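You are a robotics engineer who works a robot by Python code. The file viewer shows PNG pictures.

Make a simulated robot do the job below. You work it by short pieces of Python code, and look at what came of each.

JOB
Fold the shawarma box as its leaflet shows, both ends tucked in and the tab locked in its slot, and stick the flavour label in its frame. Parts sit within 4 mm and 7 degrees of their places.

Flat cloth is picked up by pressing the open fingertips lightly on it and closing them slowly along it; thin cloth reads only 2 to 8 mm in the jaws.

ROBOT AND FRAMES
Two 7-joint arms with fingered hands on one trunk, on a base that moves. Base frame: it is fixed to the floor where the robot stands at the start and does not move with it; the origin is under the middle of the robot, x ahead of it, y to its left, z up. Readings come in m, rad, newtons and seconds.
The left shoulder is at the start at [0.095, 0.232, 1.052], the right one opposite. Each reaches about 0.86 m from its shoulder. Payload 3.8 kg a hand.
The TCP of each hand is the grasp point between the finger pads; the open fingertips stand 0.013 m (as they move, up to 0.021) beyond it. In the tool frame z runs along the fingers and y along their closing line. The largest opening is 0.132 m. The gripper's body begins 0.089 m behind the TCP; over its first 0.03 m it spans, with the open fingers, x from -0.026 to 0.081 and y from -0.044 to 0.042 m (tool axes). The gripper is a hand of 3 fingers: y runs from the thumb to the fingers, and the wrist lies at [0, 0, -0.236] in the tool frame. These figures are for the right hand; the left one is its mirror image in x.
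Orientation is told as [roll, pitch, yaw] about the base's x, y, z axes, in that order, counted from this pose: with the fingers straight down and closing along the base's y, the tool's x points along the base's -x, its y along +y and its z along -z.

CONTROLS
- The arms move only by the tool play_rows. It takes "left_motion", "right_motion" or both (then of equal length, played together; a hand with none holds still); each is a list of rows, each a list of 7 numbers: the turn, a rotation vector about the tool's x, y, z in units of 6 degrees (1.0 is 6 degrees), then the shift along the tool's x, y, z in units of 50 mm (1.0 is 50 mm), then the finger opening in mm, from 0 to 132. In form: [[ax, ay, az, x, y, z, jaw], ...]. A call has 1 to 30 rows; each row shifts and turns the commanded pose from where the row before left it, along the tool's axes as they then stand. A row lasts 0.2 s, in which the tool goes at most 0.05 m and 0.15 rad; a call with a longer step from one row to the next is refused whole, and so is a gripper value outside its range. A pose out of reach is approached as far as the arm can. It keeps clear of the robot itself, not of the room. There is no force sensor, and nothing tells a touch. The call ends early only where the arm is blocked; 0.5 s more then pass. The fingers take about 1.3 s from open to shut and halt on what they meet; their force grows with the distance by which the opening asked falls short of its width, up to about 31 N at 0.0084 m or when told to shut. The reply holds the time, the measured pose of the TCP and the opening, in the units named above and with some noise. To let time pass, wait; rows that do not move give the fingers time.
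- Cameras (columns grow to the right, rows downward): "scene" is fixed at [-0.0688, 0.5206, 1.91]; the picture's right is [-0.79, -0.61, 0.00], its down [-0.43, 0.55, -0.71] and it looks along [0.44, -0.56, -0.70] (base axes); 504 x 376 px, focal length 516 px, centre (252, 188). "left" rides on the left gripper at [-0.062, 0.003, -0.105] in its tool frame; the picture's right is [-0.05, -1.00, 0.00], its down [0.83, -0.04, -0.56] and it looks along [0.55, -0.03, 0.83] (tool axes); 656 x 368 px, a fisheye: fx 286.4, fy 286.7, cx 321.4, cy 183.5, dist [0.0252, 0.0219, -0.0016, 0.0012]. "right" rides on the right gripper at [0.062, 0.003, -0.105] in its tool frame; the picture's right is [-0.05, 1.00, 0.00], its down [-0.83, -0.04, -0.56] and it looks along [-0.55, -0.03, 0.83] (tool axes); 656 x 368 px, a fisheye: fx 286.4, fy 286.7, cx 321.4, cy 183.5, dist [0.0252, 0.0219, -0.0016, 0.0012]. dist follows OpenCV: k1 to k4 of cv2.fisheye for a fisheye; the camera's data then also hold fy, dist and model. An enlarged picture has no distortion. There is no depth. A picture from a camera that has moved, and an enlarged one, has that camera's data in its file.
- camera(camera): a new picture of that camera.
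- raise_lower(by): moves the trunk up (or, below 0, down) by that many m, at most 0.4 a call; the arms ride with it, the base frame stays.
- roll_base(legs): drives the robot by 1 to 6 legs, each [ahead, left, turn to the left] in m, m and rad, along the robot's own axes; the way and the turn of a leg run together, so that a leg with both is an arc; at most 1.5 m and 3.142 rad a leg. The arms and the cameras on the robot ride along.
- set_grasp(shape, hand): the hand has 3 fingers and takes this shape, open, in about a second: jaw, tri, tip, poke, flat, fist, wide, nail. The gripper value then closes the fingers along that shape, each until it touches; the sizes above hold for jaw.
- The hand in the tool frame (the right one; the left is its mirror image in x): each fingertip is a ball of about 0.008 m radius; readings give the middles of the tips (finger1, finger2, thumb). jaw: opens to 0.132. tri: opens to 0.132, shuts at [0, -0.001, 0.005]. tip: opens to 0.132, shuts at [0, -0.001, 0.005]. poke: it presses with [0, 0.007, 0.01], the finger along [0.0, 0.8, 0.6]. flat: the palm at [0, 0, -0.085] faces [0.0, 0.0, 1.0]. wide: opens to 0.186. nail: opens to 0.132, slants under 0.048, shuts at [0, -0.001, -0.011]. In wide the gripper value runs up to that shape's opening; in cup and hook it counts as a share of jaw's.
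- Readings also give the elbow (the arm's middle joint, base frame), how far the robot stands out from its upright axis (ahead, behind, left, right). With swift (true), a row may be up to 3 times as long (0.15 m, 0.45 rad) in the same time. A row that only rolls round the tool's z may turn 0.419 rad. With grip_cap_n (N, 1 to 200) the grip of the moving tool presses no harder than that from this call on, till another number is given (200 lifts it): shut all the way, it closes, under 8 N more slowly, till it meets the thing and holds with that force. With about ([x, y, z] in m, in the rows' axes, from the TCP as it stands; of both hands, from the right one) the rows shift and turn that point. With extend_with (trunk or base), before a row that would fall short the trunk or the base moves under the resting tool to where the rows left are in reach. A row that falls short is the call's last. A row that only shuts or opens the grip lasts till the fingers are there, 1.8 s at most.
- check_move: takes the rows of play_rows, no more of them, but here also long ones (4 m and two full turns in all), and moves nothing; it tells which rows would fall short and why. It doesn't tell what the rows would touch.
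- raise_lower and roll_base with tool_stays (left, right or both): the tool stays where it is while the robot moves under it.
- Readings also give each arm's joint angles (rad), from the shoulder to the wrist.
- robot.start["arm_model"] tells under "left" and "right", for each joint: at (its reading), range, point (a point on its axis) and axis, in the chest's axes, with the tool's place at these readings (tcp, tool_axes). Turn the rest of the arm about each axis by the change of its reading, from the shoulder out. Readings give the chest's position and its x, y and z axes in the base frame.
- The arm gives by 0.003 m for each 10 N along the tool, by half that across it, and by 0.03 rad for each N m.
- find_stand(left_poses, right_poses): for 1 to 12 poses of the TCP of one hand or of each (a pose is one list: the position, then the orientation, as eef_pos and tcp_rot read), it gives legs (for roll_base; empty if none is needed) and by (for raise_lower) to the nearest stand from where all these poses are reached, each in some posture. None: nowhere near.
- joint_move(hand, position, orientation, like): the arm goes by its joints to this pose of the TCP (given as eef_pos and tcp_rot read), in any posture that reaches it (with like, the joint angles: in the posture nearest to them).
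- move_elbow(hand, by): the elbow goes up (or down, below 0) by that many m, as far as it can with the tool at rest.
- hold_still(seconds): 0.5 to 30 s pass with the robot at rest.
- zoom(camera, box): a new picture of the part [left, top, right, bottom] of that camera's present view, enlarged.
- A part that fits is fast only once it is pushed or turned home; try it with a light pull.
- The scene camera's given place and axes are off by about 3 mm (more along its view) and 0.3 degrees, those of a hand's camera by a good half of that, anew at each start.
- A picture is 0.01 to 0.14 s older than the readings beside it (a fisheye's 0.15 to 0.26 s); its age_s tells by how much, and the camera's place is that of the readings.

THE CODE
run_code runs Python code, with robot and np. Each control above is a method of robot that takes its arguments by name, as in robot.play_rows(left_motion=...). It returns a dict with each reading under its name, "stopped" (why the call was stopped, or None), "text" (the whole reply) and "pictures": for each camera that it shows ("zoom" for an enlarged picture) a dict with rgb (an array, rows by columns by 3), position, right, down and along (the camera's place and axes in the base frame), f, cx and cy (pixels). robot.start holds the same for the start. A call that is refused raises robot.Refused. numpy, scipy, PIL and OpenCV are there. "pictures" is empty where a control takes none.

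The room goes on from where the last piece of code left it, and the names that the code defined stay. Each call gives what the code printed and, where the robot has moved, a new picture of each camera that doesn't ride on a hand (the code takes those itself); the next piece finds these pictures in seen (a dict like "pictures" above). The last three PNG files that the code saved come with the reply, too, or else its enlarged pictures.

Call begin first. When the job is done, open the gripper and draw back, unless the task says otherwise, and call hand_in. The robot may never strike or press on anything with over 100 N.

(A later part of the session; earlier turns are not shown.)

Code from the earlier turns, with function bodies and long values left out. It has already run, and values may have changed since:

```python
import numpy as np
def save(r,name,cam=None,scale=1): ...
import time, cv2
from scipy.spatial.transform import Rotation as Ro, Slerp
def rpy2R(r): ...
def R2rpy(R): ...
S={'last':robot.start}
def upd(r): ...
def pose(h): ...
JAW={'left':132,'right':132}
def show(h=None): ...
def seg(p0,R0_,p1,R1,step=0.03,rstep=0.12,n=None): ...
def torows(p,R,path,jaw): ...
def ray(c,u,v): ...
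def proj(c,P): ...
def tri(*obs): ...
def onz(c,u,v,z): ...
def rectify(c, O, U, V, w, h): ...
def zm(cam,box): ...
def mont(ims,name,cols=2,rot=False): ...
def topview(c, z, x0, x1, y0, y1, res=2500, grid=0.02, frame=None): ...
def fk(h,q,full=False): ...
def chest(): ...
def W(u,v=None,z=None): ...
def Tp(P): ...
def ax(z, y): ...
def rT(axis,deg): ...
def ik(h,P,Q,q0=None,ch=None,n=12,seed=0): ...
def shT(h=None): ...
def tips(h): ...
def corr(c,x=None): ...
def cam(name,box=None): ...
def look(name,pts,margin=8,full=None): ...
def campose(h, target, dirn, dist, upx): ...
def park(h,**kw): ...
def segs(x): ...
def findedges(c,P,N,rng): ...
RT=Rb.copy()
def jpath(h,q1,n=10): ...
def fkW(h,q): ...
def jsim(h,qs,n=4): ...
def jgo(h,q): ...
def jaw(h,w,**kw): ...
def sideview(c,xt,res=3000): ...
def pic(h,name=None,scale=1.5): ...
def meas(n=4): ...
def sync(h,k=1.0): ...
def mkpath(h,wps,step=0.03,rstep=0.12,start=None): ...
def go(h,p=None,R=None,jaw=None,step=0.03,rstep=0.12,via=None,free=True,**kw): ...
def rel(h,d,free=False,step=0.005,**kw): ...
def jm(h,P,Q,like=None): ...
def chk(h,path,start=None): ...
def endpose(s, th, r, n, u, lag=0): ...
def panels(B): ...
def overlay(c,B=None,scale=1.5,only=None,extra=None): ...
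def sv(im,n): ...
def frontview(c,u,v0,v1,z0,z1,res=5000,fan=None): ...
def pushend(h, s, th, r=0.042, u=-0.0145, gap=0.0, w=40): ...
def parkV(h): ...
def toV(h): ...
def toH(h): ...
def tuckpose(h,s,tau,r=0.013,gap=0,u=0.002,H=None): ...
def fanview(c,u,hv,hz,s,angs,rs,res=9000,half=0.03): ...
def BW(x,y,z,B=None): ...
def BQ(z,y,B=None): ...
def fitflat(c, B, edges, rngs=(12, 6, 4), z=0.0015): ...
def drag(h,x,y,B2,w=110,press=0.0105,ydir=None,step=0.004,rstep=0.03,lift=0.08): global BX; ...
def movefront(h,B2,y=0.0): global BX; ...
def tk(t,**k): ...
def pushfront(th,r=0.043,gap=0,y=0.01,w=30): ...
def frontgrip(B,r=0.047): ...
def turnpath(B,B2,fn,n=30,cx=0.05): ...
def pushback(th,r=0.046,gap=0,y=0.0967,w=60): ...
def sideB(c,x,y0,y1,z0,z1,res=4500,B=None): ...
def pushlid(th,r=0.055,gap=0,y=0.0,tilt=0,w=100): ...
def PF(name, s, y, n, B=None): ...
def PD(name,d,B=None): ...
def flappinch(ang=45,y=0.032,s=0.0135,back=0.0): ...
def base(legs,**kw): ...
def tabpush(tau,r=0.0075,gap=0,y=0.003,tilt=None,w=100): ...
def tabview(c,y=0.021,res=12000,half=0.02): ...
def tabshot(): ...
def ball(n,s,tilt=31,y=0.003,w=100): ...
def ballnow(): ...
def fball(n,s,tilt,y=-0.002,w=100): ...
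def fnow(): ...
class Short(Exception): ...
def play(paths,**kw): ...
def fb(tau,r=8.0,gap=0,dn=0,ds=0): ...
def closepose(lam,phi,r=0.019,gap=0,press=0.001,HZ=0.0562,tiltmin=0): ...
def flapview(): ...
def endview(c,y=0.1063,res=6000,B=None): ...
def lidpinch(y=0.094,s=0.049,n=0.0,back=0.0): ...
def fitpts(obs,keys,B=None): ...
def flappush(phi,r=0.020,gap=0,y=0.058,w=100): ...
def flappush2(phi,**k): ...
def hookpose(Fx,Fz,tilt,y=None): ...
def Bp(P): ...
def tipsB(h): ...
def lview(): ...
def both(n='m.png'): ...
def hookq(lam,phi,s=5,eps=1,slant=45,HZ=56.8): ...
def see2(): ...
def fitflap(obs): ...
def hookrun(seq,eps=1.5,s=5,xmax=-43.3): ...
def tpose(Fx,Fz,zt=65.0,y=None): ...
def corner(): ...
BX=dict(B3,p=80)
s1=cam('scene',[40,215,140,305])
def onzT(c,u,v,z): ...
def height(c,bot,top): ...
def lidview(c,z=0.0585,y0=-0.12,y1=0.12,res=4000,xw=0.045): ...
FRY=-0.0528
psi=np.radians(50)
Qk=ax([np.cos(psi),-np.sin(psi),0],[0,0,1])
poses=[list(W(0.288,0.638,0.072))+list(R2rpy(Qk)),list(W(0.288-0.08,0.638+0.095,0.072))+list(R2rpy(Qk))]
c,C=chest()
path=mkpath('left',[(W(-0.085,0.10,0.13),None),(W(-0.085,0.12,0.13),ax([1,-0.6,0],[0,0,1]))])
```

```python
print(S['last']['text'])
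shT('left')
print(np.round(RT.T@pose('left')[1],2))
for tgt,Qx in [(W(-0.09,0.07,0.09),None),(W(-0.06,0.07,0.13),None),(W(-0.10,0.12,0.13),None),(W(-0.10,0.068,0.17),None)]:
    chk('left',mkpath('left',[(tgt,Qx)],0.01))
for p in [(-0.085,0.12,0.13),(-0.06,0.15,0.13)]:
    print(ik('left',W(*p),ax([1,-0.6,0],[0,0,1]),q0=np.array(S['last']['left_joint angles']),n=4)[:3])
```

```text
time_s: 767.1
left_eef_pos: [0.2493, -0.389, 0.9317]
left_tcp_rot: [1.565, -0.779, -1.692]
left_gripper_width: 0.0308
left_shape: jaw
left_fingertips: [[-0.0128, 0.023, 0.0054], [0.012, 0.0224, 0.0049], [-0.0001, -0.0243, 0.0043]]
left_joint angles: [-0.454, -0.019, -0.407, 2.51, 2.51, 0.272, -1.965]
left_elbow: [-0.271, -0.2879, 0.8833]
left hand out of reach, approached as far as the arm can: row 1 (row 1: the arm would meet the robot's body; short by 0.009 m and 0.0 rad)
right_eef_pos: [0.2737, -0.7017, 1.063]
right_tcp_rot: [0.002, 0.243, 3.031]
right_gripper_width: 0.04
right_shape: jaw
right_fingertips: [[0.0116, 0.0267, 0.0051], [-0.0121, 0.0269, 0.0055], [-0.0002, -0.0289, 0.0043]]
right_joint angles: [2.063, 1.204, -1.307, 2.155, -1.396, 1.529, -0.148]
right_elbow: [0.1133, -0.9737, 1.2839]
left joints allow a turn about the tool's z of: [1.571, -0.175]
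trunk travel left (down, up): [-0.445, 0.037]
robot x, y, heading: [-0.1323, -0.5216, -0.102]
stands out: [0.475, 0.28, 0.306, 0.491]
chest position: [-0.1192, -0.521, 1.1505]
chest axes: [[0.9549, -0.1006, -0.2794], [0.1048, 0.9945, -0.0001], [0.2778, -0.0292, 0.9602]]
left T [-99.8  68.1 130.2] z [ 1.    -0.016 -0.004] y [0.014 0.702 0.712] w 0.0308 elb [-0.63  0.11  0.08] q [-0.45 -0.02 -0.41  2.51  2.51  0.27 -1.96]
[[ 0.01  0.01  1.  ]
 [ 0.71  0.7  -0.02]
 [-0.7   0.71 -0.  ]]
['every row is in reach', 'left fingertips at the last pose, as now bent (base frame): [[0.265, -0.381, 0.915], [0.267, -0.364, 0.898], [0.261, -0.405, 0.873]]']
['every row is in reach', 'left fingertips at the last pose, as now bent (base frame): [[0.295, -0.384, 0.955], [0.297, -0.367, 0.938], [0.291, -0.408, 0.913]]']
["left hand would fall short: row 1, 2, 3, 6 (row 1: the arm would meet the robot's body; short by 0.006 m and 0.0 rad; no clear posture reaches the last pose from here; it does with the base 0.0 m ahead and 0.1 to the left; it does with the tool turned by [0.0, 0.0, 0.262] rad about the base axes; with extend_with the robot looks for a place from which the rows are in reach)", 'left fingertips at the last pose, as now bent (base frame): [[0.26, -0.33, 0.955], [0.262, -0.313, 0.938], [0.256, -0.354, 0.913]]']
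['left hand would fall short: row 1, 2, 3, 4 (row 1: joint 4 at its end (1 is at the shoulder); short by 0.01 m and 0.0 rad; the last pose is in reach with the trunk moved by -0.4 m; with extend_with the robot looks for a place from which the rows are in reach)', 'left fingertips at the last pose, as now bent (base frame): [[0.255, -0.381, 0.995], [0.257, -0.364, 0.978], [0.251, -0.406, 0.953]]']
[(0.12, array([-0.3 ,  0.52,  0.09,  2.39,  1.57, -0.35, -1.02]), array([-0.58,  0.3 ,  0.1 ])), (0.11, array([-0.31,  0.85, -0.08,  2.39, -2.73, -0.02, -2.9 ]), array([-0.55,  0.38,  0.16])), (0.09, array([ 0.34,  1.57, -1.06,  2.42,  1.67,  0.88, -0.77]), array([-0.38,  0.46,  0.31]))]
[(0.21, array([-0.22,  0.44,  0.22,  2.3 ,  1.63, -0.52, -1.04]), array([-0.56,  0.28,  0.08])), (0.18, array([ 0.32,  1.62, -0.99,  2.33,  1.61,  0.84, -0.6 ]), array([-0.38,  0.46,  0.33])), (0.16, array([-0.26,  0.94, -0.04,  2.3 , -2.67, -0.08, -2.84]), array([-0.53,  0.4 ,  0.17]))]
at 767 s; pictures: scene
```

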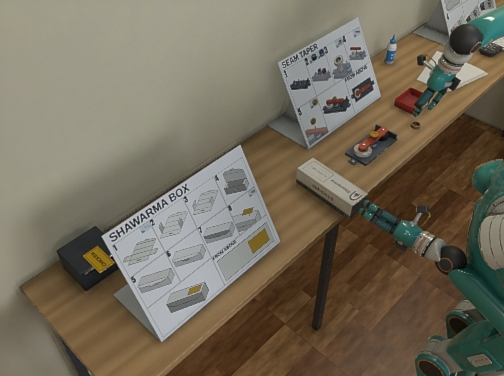

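```python
go('left',W(-0.04,0.085,0.13),None,step=0.015); shT('left')
r=upd(robot.move_elbow(hand='left',by=0.10)); sync('left'); shT('left')
path=mkpath('left',[(W(-0.04,0.12,0.13),ax([1,-0.6,0],[0,0,1]))]); chk('left',path)
```

```text
left at [-40.3  86.3 128.4] err [-0.3  1.3 -1.6] [-0.1  0.   0. ]
left T [-40.3  86.3 128.4] z [ 1.    -0.016 -0.004] y [0.014 0.703 0.711] w 0.0308 elb [-0.55  0.17  0.04] q [-0.18  0.11 -0.31  2.44  2.54  0.47 -1.83]
left T [-39.8  86.7 129.3] z [ 1.    -0.015 -0.003] y [0.012 0.703 0.711] w 0.0308 elb [-0.34  0.38  0.14] q [ 0.48  0.98 -1.08  2.47  2.14  1.4  -0.82]
['every row is in reach', 'left fingertips at the last pose, as now bent (base frame): [[0.311, -0.357, 0.954], [0.325, -0.338, 0.954], [0.317, -0.347, 0.907]]']
at 771 s; pictures: scene
```

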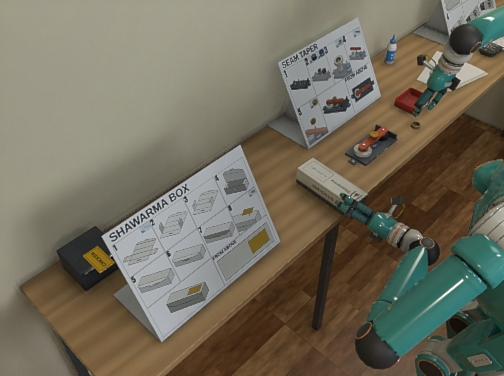

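```python
play({'left':path}); shT('left')
print(S['last']['stands out'])
r=base([[0.04,0.08,0],[0.0,0.22,0]])
cl=pic('left','a.png'); cr=pic('right','b.png'); shT('left'); shT('right')
```

```text
left at [-39.8 120.1 130.9] err [0.2 0.1 0.9] [ 0.4  0.2 -0. ]
left T [-39.8 120.1 130.9] z [ 0.857 -0.515 -0.006] y [ 0.003 -0.006  1.   ] w 0.0308 elb [-0.35  0.45  0.31] q [ 0.54  1.55 -1.14  2.35  1.77  0.83 -0.75]
[0.475, 0.28, 0.628, 0.491]
[-0.0569, -0.2333, -0.109] chest [-0.411  0.191  0.348]
left T [ -0.3 414.3 130.8] z [ 0.857 -0.515 -0.005] y [ 0.004 -0.002  1.   ] w 0.0308 elb [-0.31  0.75  0.31] q [ 0.54  1.55 -1.14  2.35  1.77  0.83 -0.75]
right T [ -1.4  54.1 262.1] z [ 0.241 -0.003 -0.971] y [-0.003 -1.     0.002] w 0.04 elb [-0.13 -0.23  0.48] q [ 2.06  1.21 -1.31  2.16 -1.4   1.53 -0.15]
at 776 s; pictures: scene, a.png, b.png
```

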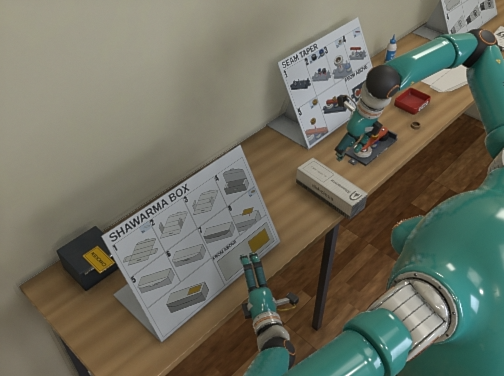

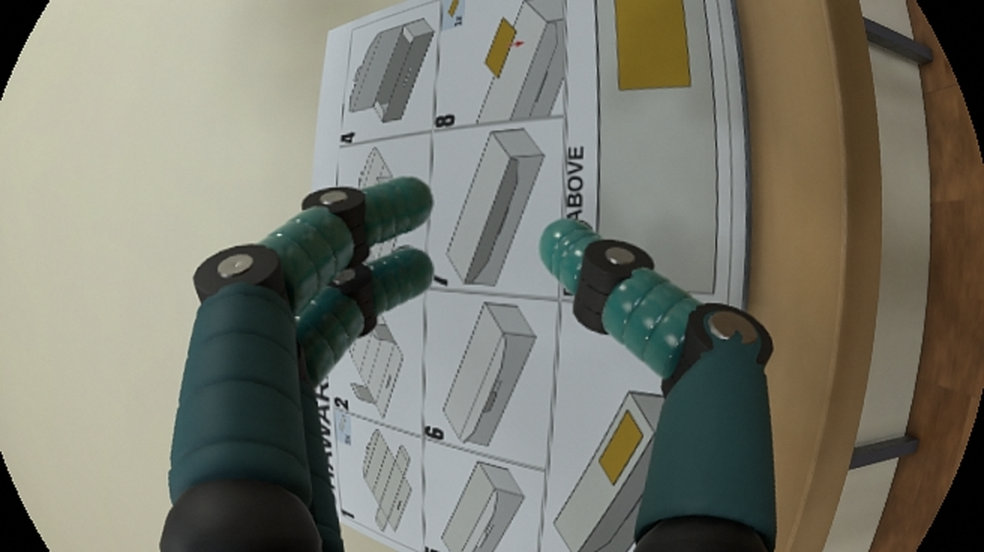

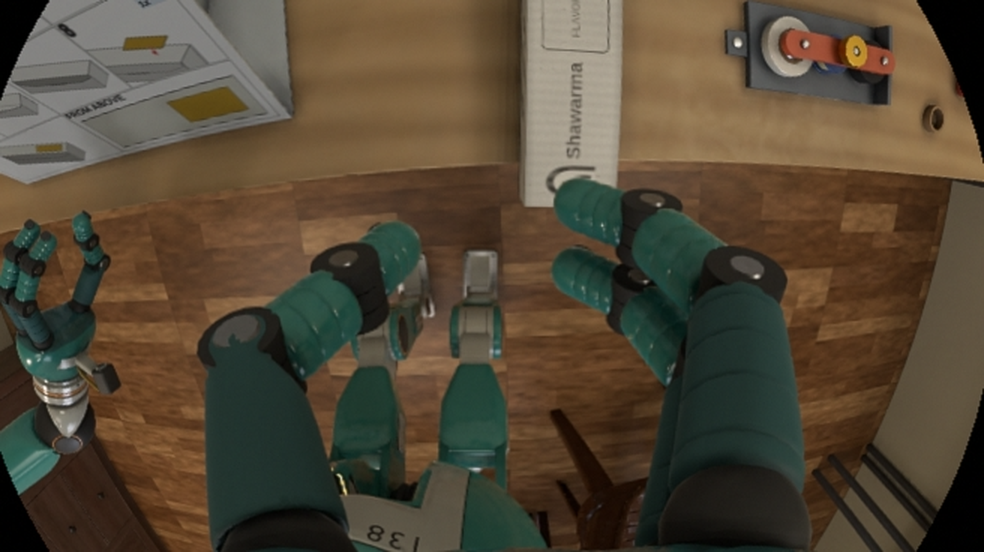

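```python
z=cam('left',[280,0,440,200]); sv(np.rot90(z['rgb'],-1).copy(),'a.png')
z=cam('right',[0,190,130,368]); sv(z['rgb'],'b.png')
for px in [(22,345),(75,420),(140,530)]: print(px,Tp(onz(cr,px[0]/1.5,px[1]/1.5,0)))
```

```text
(22, 345) [-0.6454  2.4285 -0.8015]
(75, 420) [-1.0794  2.2407 -0.8015]
(140, 530) [-1.931   2.2613 -0.8015]
at 776 s; pictures: a.png, b.png
```

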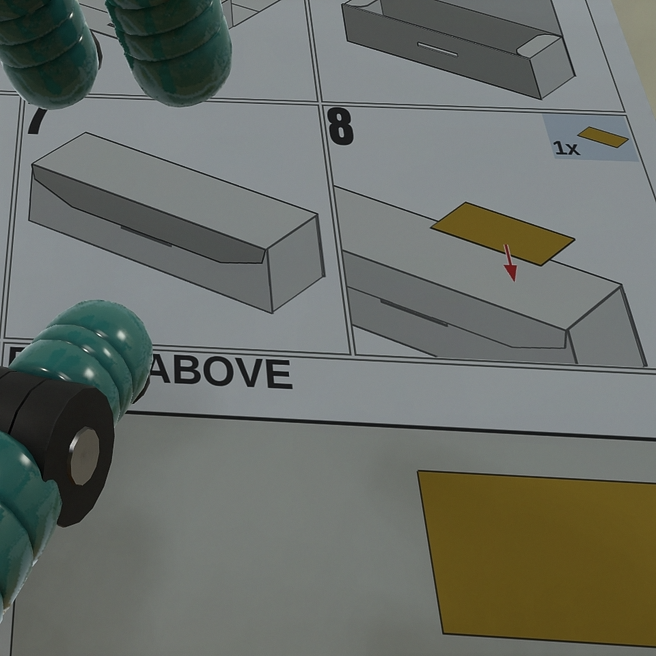

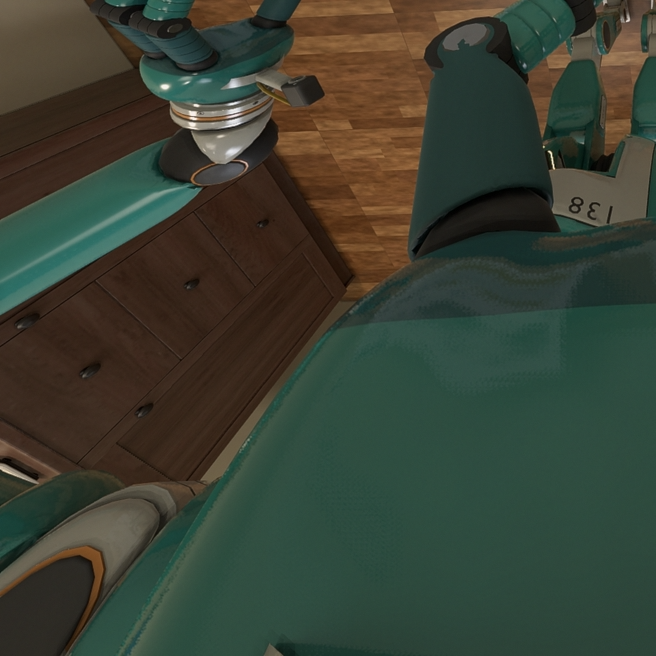

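```python
r=base([[0.0,0.33,0],[0.045,0.0,0]]); shT('left'); shT('right')
zk=RT.T@Qk[:,2]; PK=np.array([0.288,0.638,0.072])
pre=PK-0.12*zk+np.array([0,0,0.03]); print(pre)
path=mkpath('left',[(W(0.10,0.76,0.13),Qk),(W(pre),Qk)],0.025); chk('left',path)
cl=pic('left','a.png')
```

```text
[0.0185, 0.0957, -0.107] chest [-0.369  0.523  0.348]
left T [ 42.7 745.7 130. ] z [ 0.857 -0.516 -0.003] y [ 0.002 -0.001  1.   ] w 0.0308 elb [-0.27  1.08  0.31] q [ 0.54  1.55 -1.14  2.35  1.77  0.83 -0.75]
right T [ 40.4 386.6 262.4] z [ 0.239 -0.005 -0.971] y [-0.007 -1.     0.003] w 0.04 elb [-0.09  0.1   0.48] q [ 2.06  1.21 -1.31  2.16 -1.4   1.53 -0.15]
[0.2109 0.7299 0.102 ]
['every row is in reach', 'left fingertips at the last pose, as now bent (base frame): [[0.623, 0.224, 0.927], [0.643, 0.237, 0.927], [0.632, 0.231, 0.88]]']
at 781 s; pictures: scene, a.png
```

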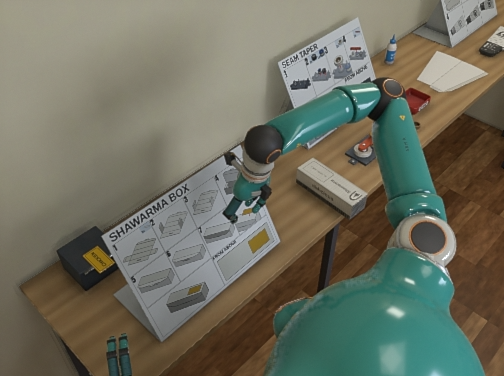

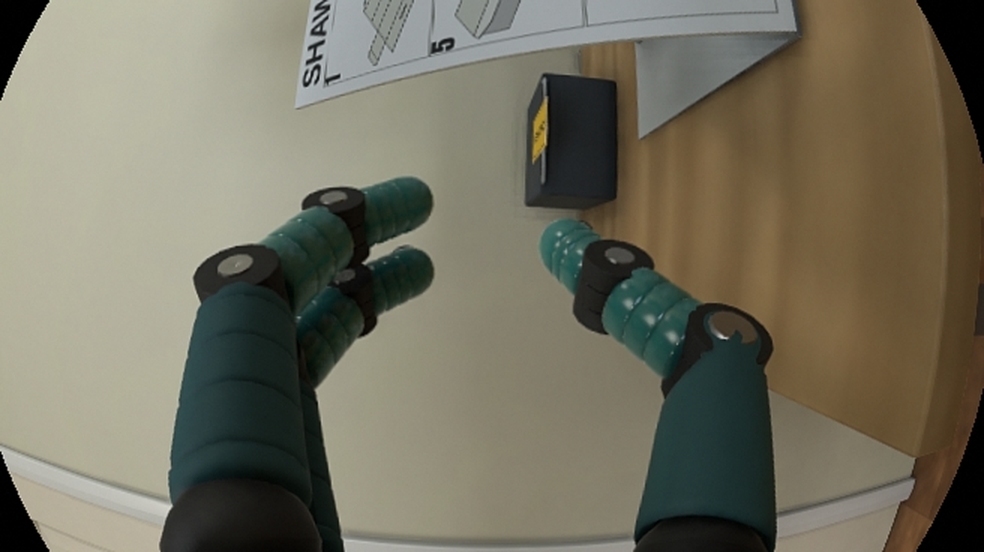

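```python
LAB=np.array([W(u,v,0.072) for u in (0.265,0.36) for v in (0.598,0.662)])
go('left',W(0.19,0.745,0.15),Qk,via=[(W(0.10,0.76,0.14),Qk)],step=0.025)
k1=look('left',LAB); sv(k1['rgb'],'a.png')
go('left',W(0.225,0.713,0.105),Qk,step=0.02)
k2=look('left',LAB); sv(k2['rgb'],'b.png')
cl=pic('left','c.png')
```

```text
left at [188.6 745.  151.9] err [-1.4  0.   1.9] [ 0.1  0.3 -0. ]
left at [225.  711.3 104.4] err [-0.  -1.7 -0.6] [-0.   0.2 -0. ]
at 784 s; pictures: scene, a.png, b.png, c.png
```

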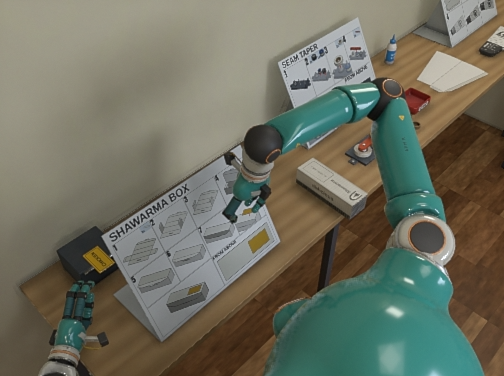

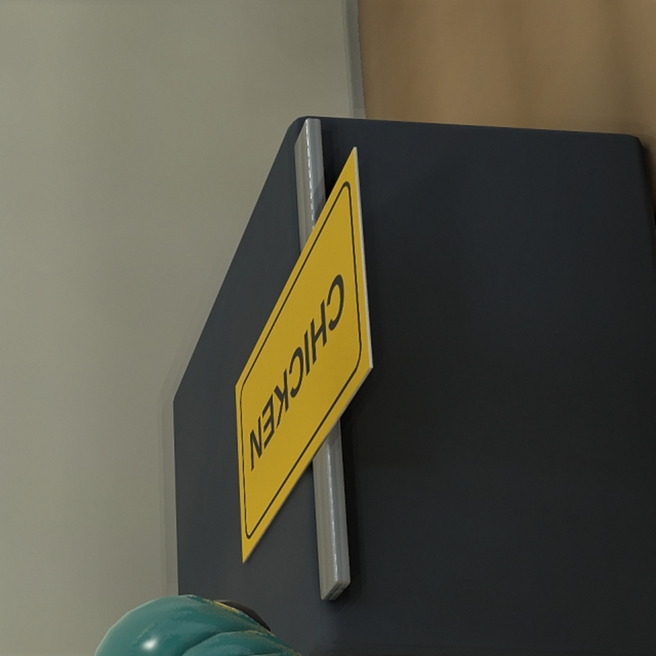

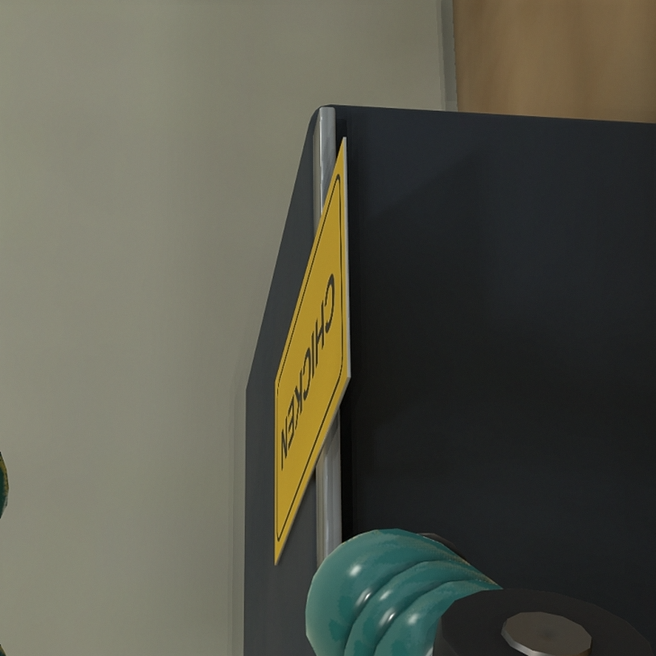

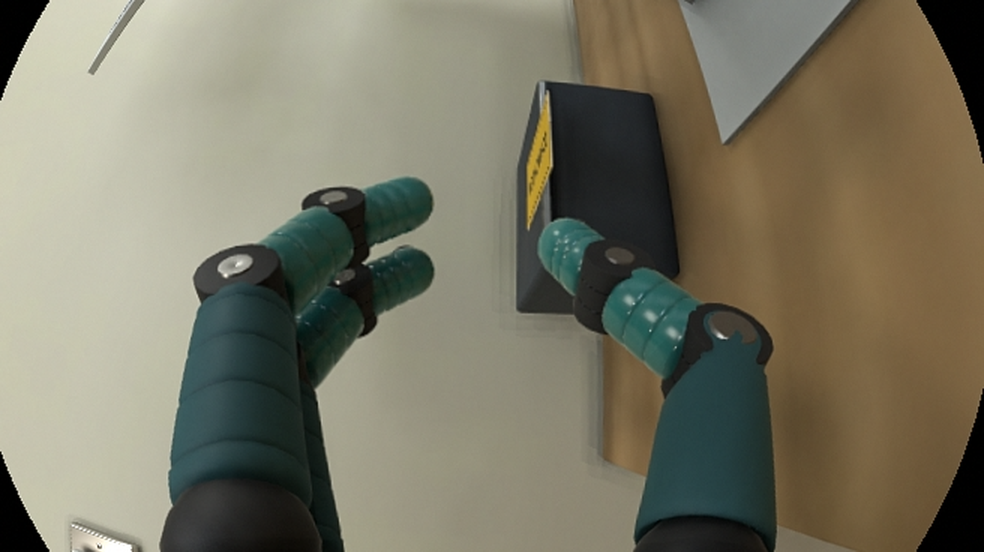

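```python
C1=dict(NL=(370,368),NR=(355,147),FR=(236,386),FL=(244,561)); C2=dict(NL=(348,378),NR=(344,138),FR=(276,383),FL=(275,564)); C3=dict(NL=(293,242.5),NR=(355.5,199.5),FR=(283,130),FL=(221.5,170.5))
LC={}
for k in C1:
    P,e=tri((k1,*C1[k]),(k2,*C2[k])); P3,e3=tri((k1,*C1[k]),(k2,*C2[k]),(s1,*C3[k])); LC[k]=Tp(P3)
    print(k,np.round(Tp(P)*1000,1),e,np.round(Tp(P3)*1000,1),e3)
P,e=tri((k1,348,583),(s1,463/2,493/2)); print('bar front left',np.round(Tp(P)*1000,1),e)
print([round(np.linalg.norm(LC[a]-LC[b])*1000,1) for a,b in [('NL','NR'),('NR','FR'),('FR','FL'),('FL','NL')]])
```

```text
NL [275.9 651.9  72. ] [0.0002, 0.0002] [275.7 651.9  72. ] [0.0003, 0.0001, 0.0003]
NR [274.7 607.8  72.4] [0.0001, 0.0001] [274.8 607.8  72.4] [0.0, 0.0002, 0.0001]
FR [353.2 607.1  72.1] [0.0001, 0.0001] [351.2 608.   72.4] [0.0003, 0.0003, 0.0005]
FL [351.7 652.2  72.3] [0.0001, 0.0001] [351.5 651.9  72.3] [0.0005, 0.0003, 0.0007]
bar front left [303.3 678.1  67.3] [0.0011, 0.0011]
[np.float64(44.1), np.float64(76.5), np.float64(43.9), np.float64(75.8)]
at 784 s; pictures: none, as the robot has not moved
```

```python
PK=np.array([0.289,0.638,0.0722]); TK=PK-0.005*zk
go('left',W(TK-0.045*zk),Qk,jaw=26,step=0.01)
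k3=look('left',LAB); 
go('left',W(TK-0.02*zk),Qk,step=0.006)
go('left',W(TK),Qk,step=0.004)
k4=look('left',LAB); print([np.round(t*1000,1) for t in tips('left')])
mont([k3['rgb'],k4['rgb']],'a.png')
s3=cam('scene',[50,225,130,305]); sv(cv2.resize(s3['rgb'],None,fx=1.5,fy=1.5,interpolation=cv2.INTER_CUBIC),'b.png')
```

```text
left at [255.6 676.4  72.2] err [-1.3  0.1  0. ] [-0.   0.2 -0. ]
left at [274.2 657.   71.9] err [ 1.3 -0.1 -0.3] [ 0.1  0.3 -0. ]
left at [286.7 642.7  72.9] err [1.  0.9 0.7] [-0.2 -0.1 -0.1]
[array([280.3, 631.5,  94.4]), array([299.2, 647.3,  93.7]), array([288.7, 639.5,  50.5])]
at 788 s; pictures: scene, a.png, b.png
```

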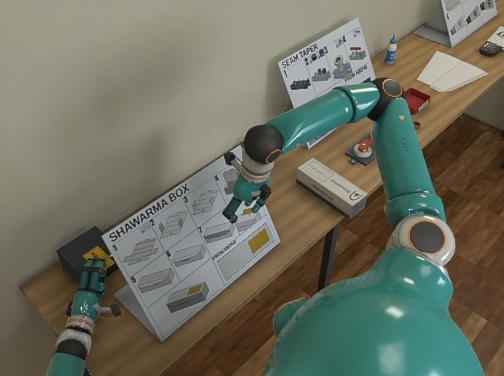

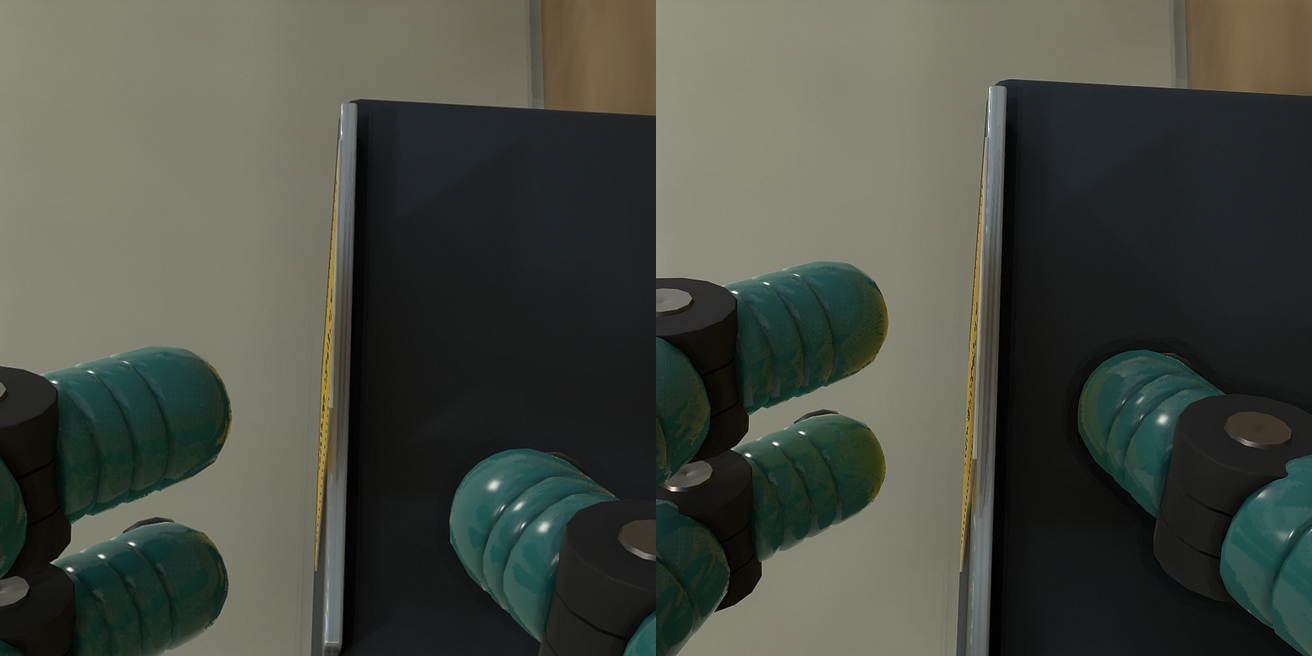

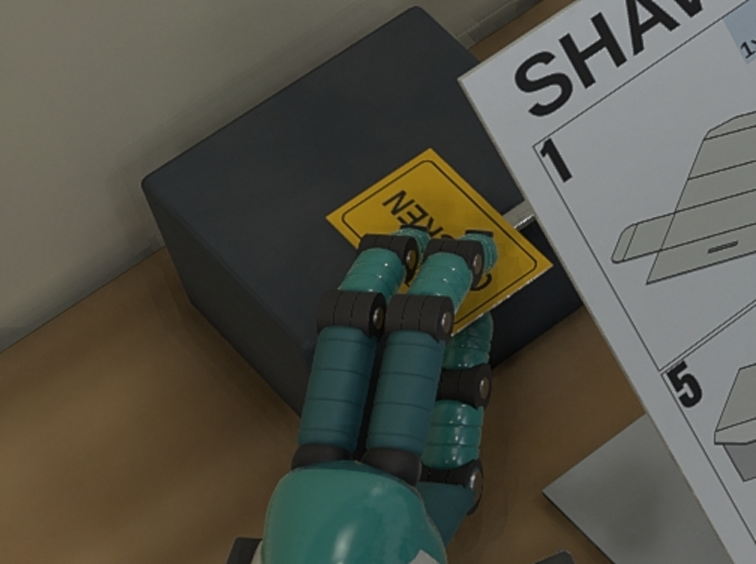

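```python
r=jaw('left',0,grip_cap_n=6); print(r['left_gripper_width'],r['left_fingertips'])
k3=look('left',LAB)
rel('left',[-0.004,0,0.004],step=0.002)
k4=look('left',LAB); print(S['last']['left_gripper_width'],S['last']['left_fingertips'])
mont([k3['rgb'],k4['rgb']],'a.png')
s3=cam('scene',[50,225,130,305]); sv(cv2.resize(s3['rgb'],None,fx=1.5,fy=1.5,interpolation=cv2.INTER_CUBIC),'b.png')
```

```text
0.0 [[-0.0121, 0.0077, 0.0055], [0.0122, 0.0071, 0.0042], [0.0004, -0.0059, 0.0039]]
left at [282.3 642.1  75.9] err [ 0.2  0.  -0.5] [-0.1 -0.   0. ]
0.0 [[-0.0121, 0.0077, 0.0055], [0.0122, 0.0071, 0.0042], [-0.0006, -0.007, 0.0037]]
at 791 s; pictures: scene, a.png, b.png
```

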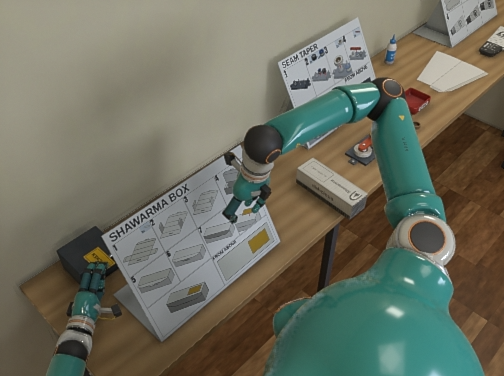

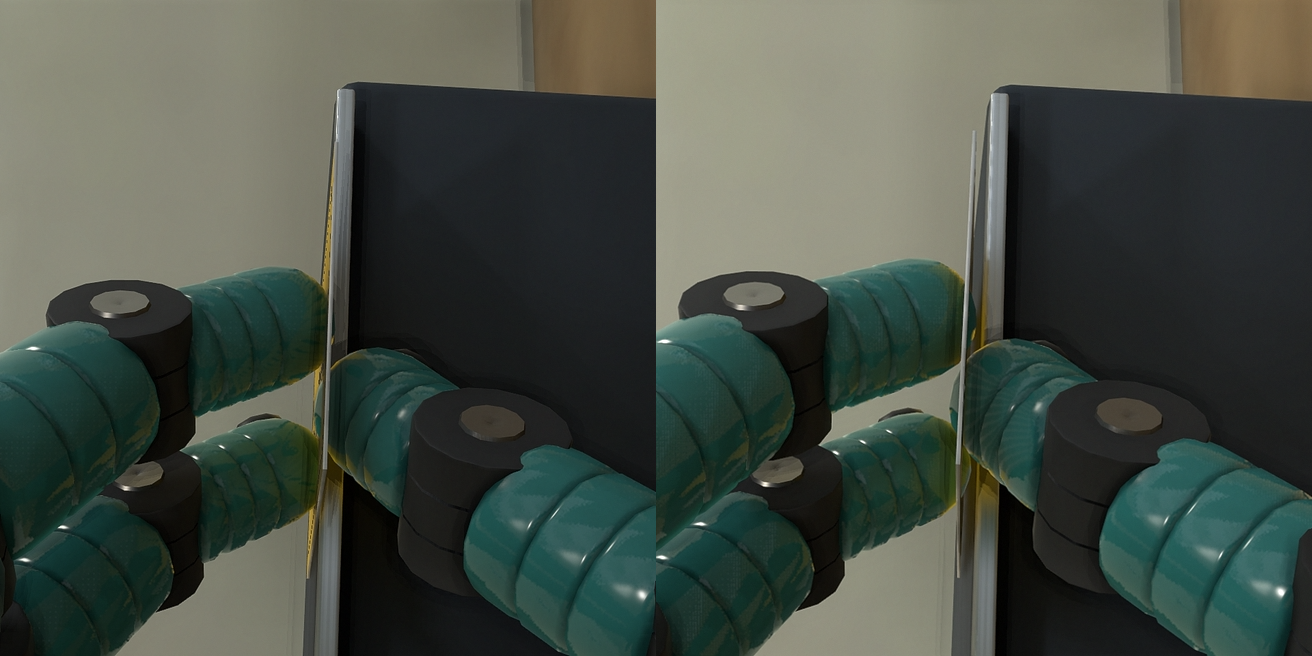

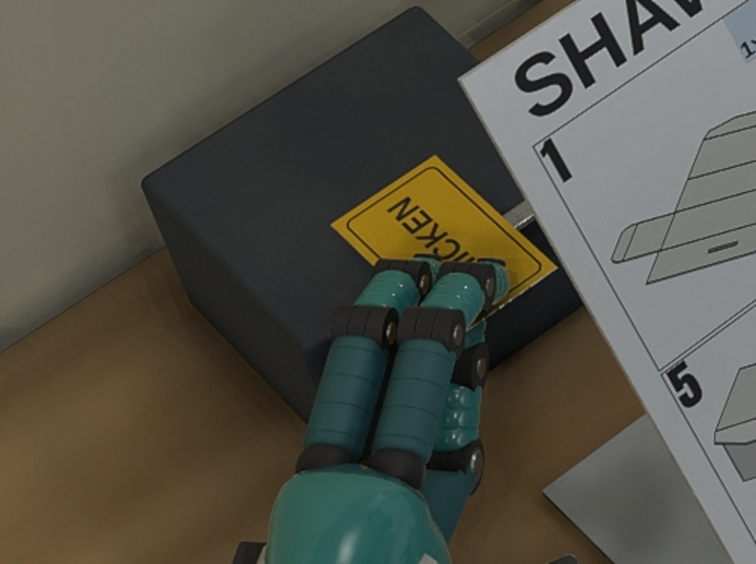

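```python
rel('left',[-0.004,0.004,0.015],step=0.004)
go('left',W(0.215,0.73,0.11),Qk,step=0.012)
go('left',W(0.15,0.755,0.14),Qk,step=0.015); shT('left')
def labpts(): 
    P,Q=pose('left'); Qr=Qk
    return np.array([P+Q@(Qk.T@(W(LC[k])-W(TK))) for k in ('NL','NR','FR','FL')])
s3=look('scene',labpts(),margin=12); im=cv2.resize(s3['rgb'],None,fx=2,fy=2,interpolation=cv2.INTER_CUBIC)
for q in proj(s3,labpts()): cv2.circle(im,(int(q[0]*2),int(q[1]*2)),3,(255,0,0),-1)
sv(im,'b.png'); k4=look('left',labpts()); sv(k4['rgb'],'a.png')
```

```text
left at [276.8 646.2  90.4] err [-1.3  0.1 -1. ] [-0.1 -0.   0. ]
left at [215.8 730.3 109.8] err [ 0.8  0.3 -0.2] [-0.1 -0.  -0. ]
left at [148.  753.9 140.6] err [-2.  -1.1  0.6] [ 0.2 -0.4 -0. ]
left T [148.  753.9 140.6] z [ 0.643 -0.766  0.001] y [-0.007 -0.004  1.   ] w 0.0 elb [-0.22  1.06  0.31] q [ 0.86  1.46 -1.16  1.84  0.95  0.61  0.3 ]
at 796 s; pictures: scene, b.png, a.png
```

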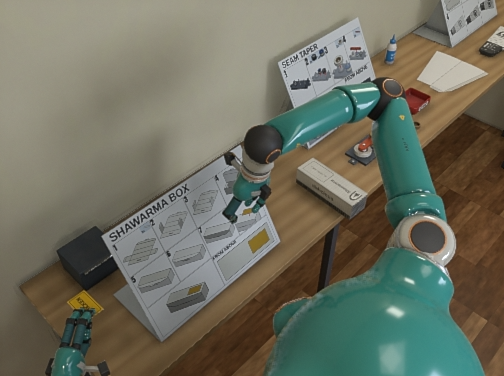

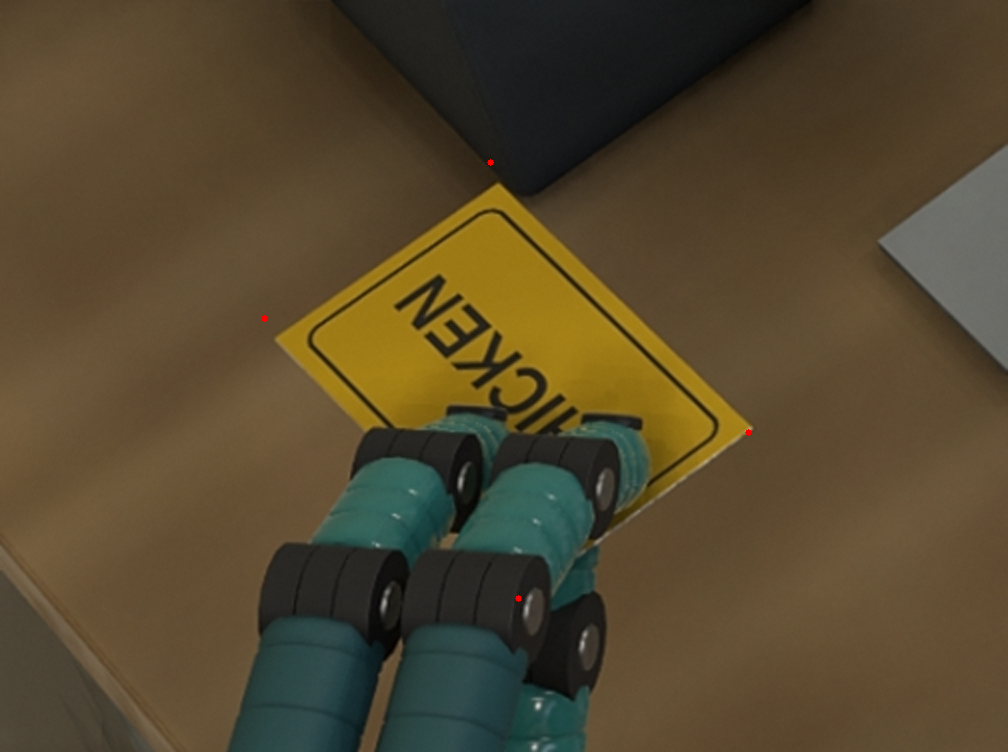

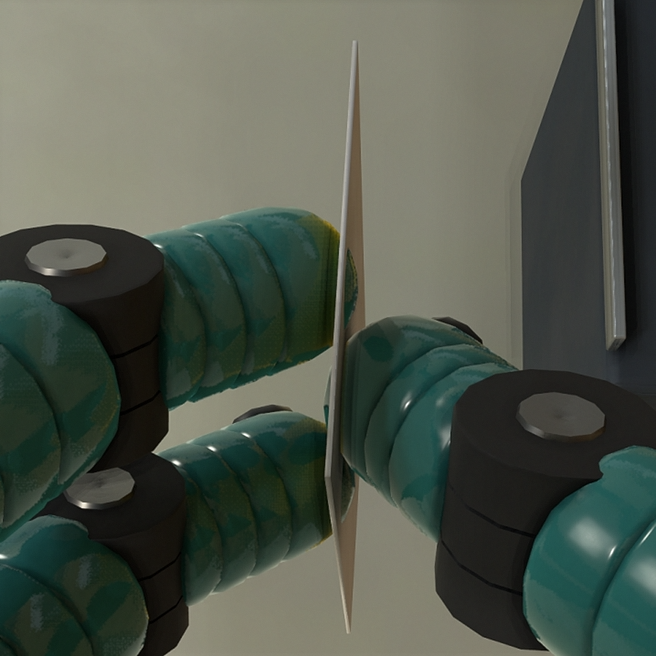

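```python
go('left',W(0.05,0.755,0.18),Qk,step=0.015); shT('left')
r=base([[-0.045,0.0,0],[0.0,-0.53,0]]); shT('left'); shT('right')
cl=pic('left','a.png'); cr=pic('right','b.png')
```

```text
left at [ 50.6 754.1 179.4] err [ 0.6 -0.9 -0.6] [ 0.1 -0.3  0. ]
left T [ 50.6 754.1 179.4] z [ 0.643 -0.766  0.001] y [-0.005 -0.002  1.   ] w 0.0 elb [-0.27  1.08  0.37] q [ 0.64  1.74 -1.08  2.21  1.16  0.69  0.04]
[-0.0801, -0.4226, -0.11] chest [-0.411 -0.     0.348]
left T [  7.3 229.4 178.9] z [ 0.643 -0.766  0.   ] y [-0.004 -0.003  1.   ] w 0.0 elb [-0.32  0.55  0.38] q [ 0.64  1.74 -1.08  2.21  1.16  0.69  0.05]
right T [  -3.3 -138.5  261.1] z [ 0.239 -0.005 -0.971] y [-0.007 -1.     0.003] w 0.04 elb [-0.13 -0.43  0.48] q [ 2.06  1.21 -1.31  2.15 -1.4   1.53 -0.15]
at 804 s; pictures: scene, a.png, b.png
```

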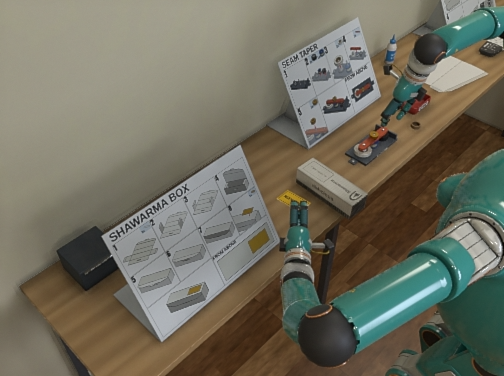

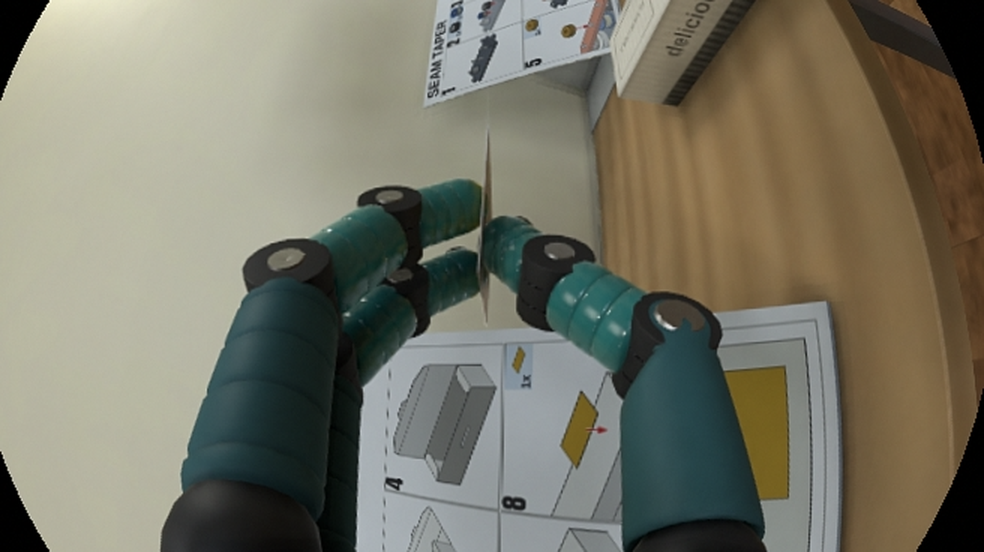

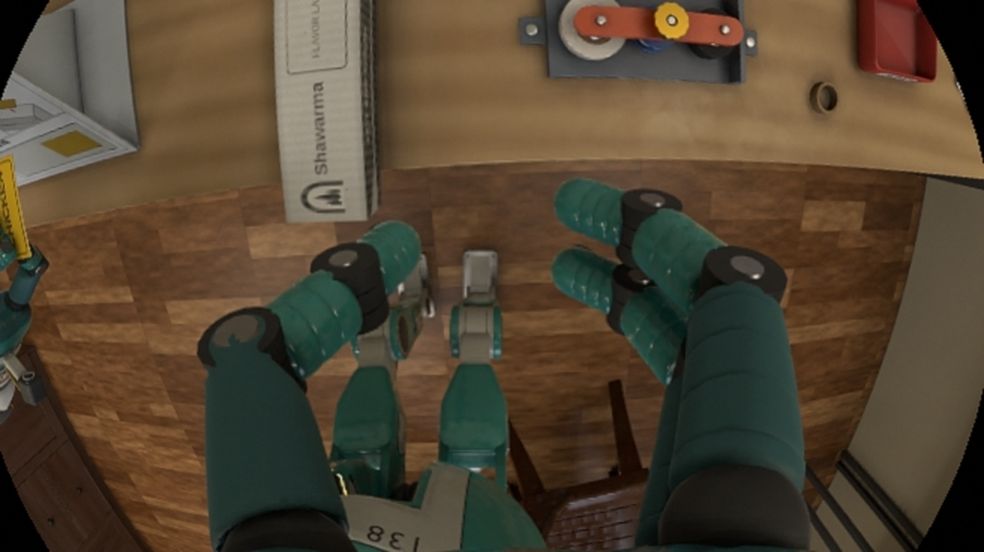

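```python
def intool(c,u,v,x):
    P,Q=c['tool']; o,d=ray(c,u,v); o=Q.T@(o-P); d=Q.T@d; return np.round((o+d*(x-o[0])/d[0])*1000,1)
print('thumb distal',intool(k4,561,416,-0.009),'edge',intool(k4,447,420,-0.009),'middle',intool(cl,678/1.5,316/1.5,-0.011),intool(cl,720/1.5,335/1.5,-0.011))
print('finger distal',intool(k4,65,257,-0.021))
P,Q=campose('right',Tp(BW(0,-0.045,0.058)),[0.0,0.35,-1],0.23,[1,0,0]); PV,QV=P,Q
go('right',P,Q,jaw=90,step=0.025,via=[(W(0.06,-0.12,0.22),ax([0.35,0.1,-1],[0,-1,0]))])
z1=look('right',np.array([BW(x,y,0.058) for x in (-0.045,0.045) for y in (-0.12,0.12)]))
sv(z1['rgb'],'a.png'); sv(lidview(z1),'c.png')
```

```text
thumb distal [ -9.  -19.2 -15.5] edge [ -9.   -9.4 -17.1] middle [-11.  -40.3 -40.7] [-11.  -48.  -46.7]
finger distal [-21.   21.8 -15. ]
right at [126.4 -52.2 159.6] err [ 0.3  1.1 -0.3] [-0.1  0.1  0. ]
at 806 s; pictures: scene, a.png, c.png
```

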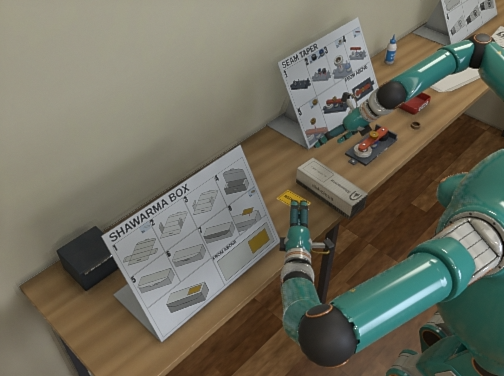

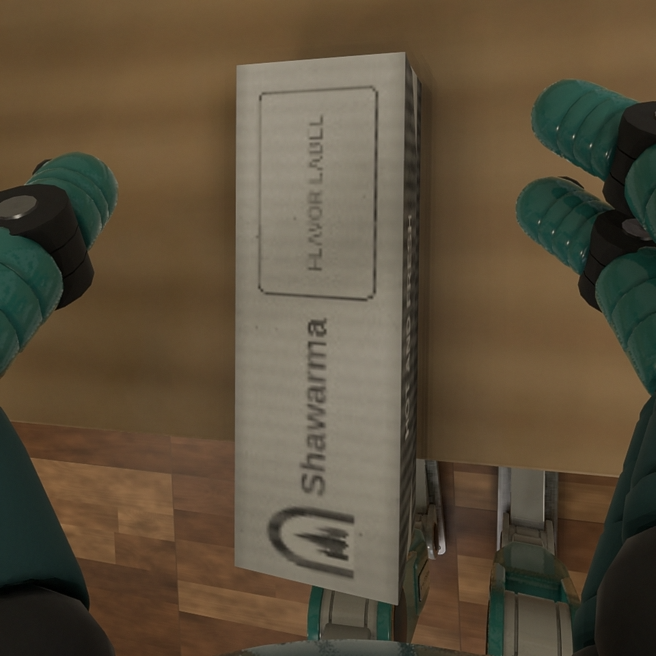

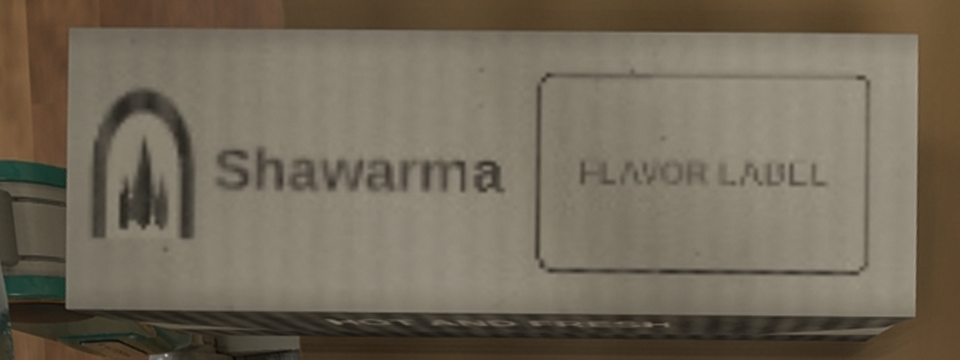

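```python
s3=look('scene',np.array([BW(x,y,z) for x in (-0.045,0.045) for y in (-0.115,0.115) for z in (0,0.06)]))
obs=[(z1,1,'l',0,106.3,(235,568)),(z1,1,'l',70.1,106.3,(397,605)),(z1,1,'l',70.1,-106.3,(405,52)),(z1,1,'l',0,-106.3,(237,65))]
B3=fitpts(obs,['u','v','yaw','z'],dict(BX,l=88.8,p=92,f=88.5,b=89.5))
sv(overlay(s3,B3,scale=2,only=['l','b','bot']),'a.png')
BX=B3
print('frame centre',np.round(Tp(PF('l',0.035,FRY,0))*1000,1),Bp(PF('l',0.035,FRY,0)))
# label frame in the left tool (nominal, from the pick)
Lc=np.mean([LC[k] for k in LC],0); LO=Qk.T@(W(Lc)-W(TK)); LR=Qk.T@RT
print(LO,LR)
TH=[((0,-7,4),8),((0,-16,0),2.5),((0,-19,-15.5),10),((0,-40,-41),11),((0,-38,-65),12),((0,-35,-90),13),((0,-20,-110),30)]
def handfor(th,roll=0,gap=0.0,LO_=None,LR_=None,off=(0,0,0),yaw=0):
    LO_=LO if LO_ is None else LO_; LR_=LR if LR_ is None else LR_
    ex=PD('l',[0,-1,0]); ez=PD('l',[0,0,-1]); ey=np.cross(ez,ex); R0=np.c_[ex,ey,ez]
    C=PF('l',0.035,FRY,0)+R0@np.array(off); R0=R0@Ro.from_rotvec([0,0,np.radians(yaw)]).as_matrix()
    piv=C+R0@np.array([0.038,0,0.0003+gap]); Rl=R0@Ro.from_rotvec([0,np.radians(th),0]).as_matrix()@Ro.from_rotvec([np.radians(roll),0,0]).as_matrix()
    Cl=piv-Rl@np.array([0.038,0,0]); Q=Rl@LR_.T
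    return Cl-Q@LO_,Q
for th in (20,25,30,35):
    P,Q=handfor(th); print(th,[(Bp(P+Q@np.array(p)/1000)-[0,0,r]).round().tolist() for p,r in TH])
```

```text
{'u': 0.0776, 'v': -0.0127, 'yaw': 86.7481, 'z': 0.0004} [ 0.3 -1.7 -0.2  3.6 -0.9 -1.   1.   0.7]
frame centre [130.2 -16.1  58.9] [ -0.5 -52.8  58.9]
[0.0134 0.0001 0.0268] [[ 0.766   0.6428  0.    ]
 [ 0.      0.      1.    ]
 [ 0.6428 -0.766   0.    ]]
20 [[9.0, -29.0, 66.0], [12.0, -24.0, 64.0], [24.0, -13.0, 56.0], [43.0, 9.0, 41.0], [61.0, 23.0, 46.0], [81.0, 37.0, 53.0], [96.0, 44.0, 54.0]]
25 [[9.0, -31.0, 71.0], [12.0, -25.0, 69.0], [24.0, -14.0, 63.0], [43.0, 9.0, 49.0], [62.0, 22.0, 56.0], [81.0, 36.0, 64.0], [97.0, 41.0, 66.0]]
30 [[9.0, -33.0, 76.0], [12.0, -26.0, 75.0], [24.0, -16.0, 70.0], [43.0, 9.0, 58.0], [62.0, 21.0, 66.0], [81.0, 34.0, 75.0], [97.0, 37.0, 77.0]]
35 [[9.0, -35.0, 81.0], [12.0, -28.0, 81.0], [24.0, -18.0, 76.0], [43.0, 7.0, 67.0], [62.0, 19.0, 76.0], [82.0, 30.0, 86.0], [98.0, 32.0, 88.0]]
at 806 s; pictures: a.png
```

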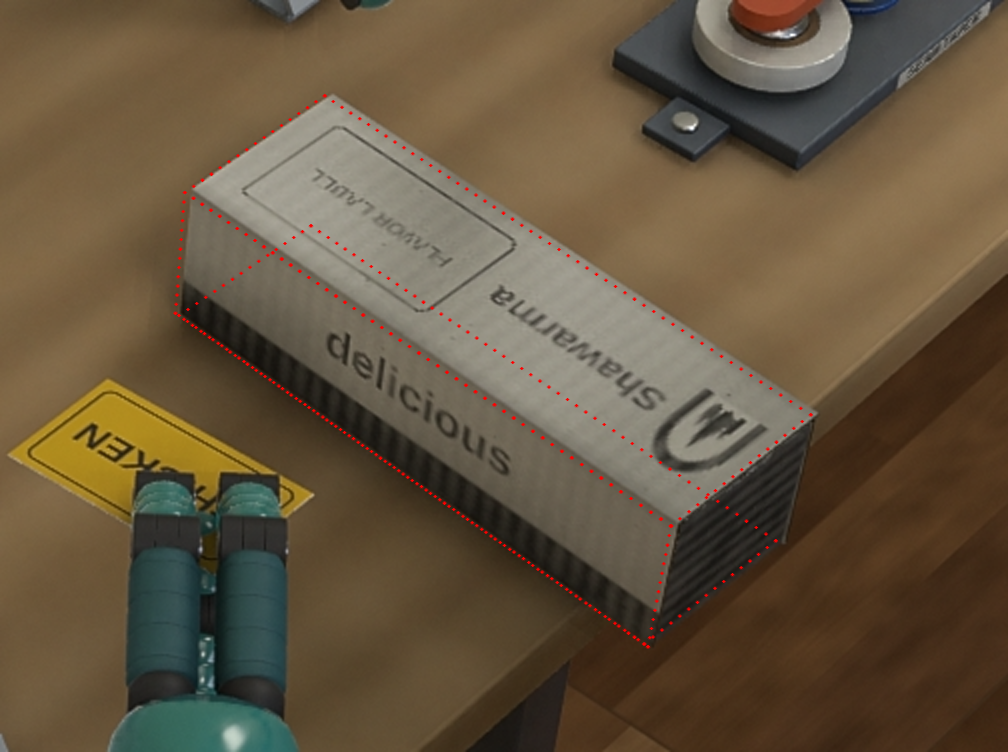

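```python
WP=50
def pinpose(x,y,z,tilt=25):
    a=np.radians(tilt); Q=BQ([np.sin(a),0,-np.cos(a)],[-np.cos(a),0,-np.sin(a)])
    return BW(x/1000,y/1000,z/1000)-Q@np.array([0,-WP/2000-0.009,0.004]),Q
pr=mkpath('right',[pinpose(-10,-105,110)],0.02); chk('right',pr+mkpath('right',[pinpose(0,-88,66)],start=pr[-1]))
JAW['right']=WP; play({'right':pr}); print(tipsB('right')); shT('right')
P,Q=handfor(33,gap=0.025)
pl=mkpath('left',[(W(0.05,0.10,0.17),Qk),(P+[0,0,0.02],Q),(P,Q)],0.015,0.08); chk('left',pl+mkpath('left',[handfor(33)],start=pl[-1]))
```

```text
['every row is in reach', 'right fingertips at the last pose, as now bent (base frame): [[0.503, -0.583, 0.831], [0.479, -0.579, 0.831], [0.507, -0.486, 0.877]]']
right at [179.4 -62.5  99.3] err [-0.6 -1.4  0. ] [ 0.1  0.1 -0.1]
[[-70.9, -115.5, 81.7], [-70.0, -91.9, 81.1], [-12.9, -104.7, 110.0]]
right T [179.4 -62.5  99.3] z [ 0.023  0.424 -0.906] y [-0.054 -0.904 -0.424] w 0.0486 elb [-0.06 -0.34  0.34] q [ 1.65  0.77 -1.28  1.18 -1.27  1.18 -0.83]
['every row is in reach', 'left fingertips at the last pose, as now bent (base frame): [[0.452, -0.494, 0.906], [0.469, -0.482, 0.895], [0.452, -0.486, 0.89]]']
at 808 s; pictures: scene
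```

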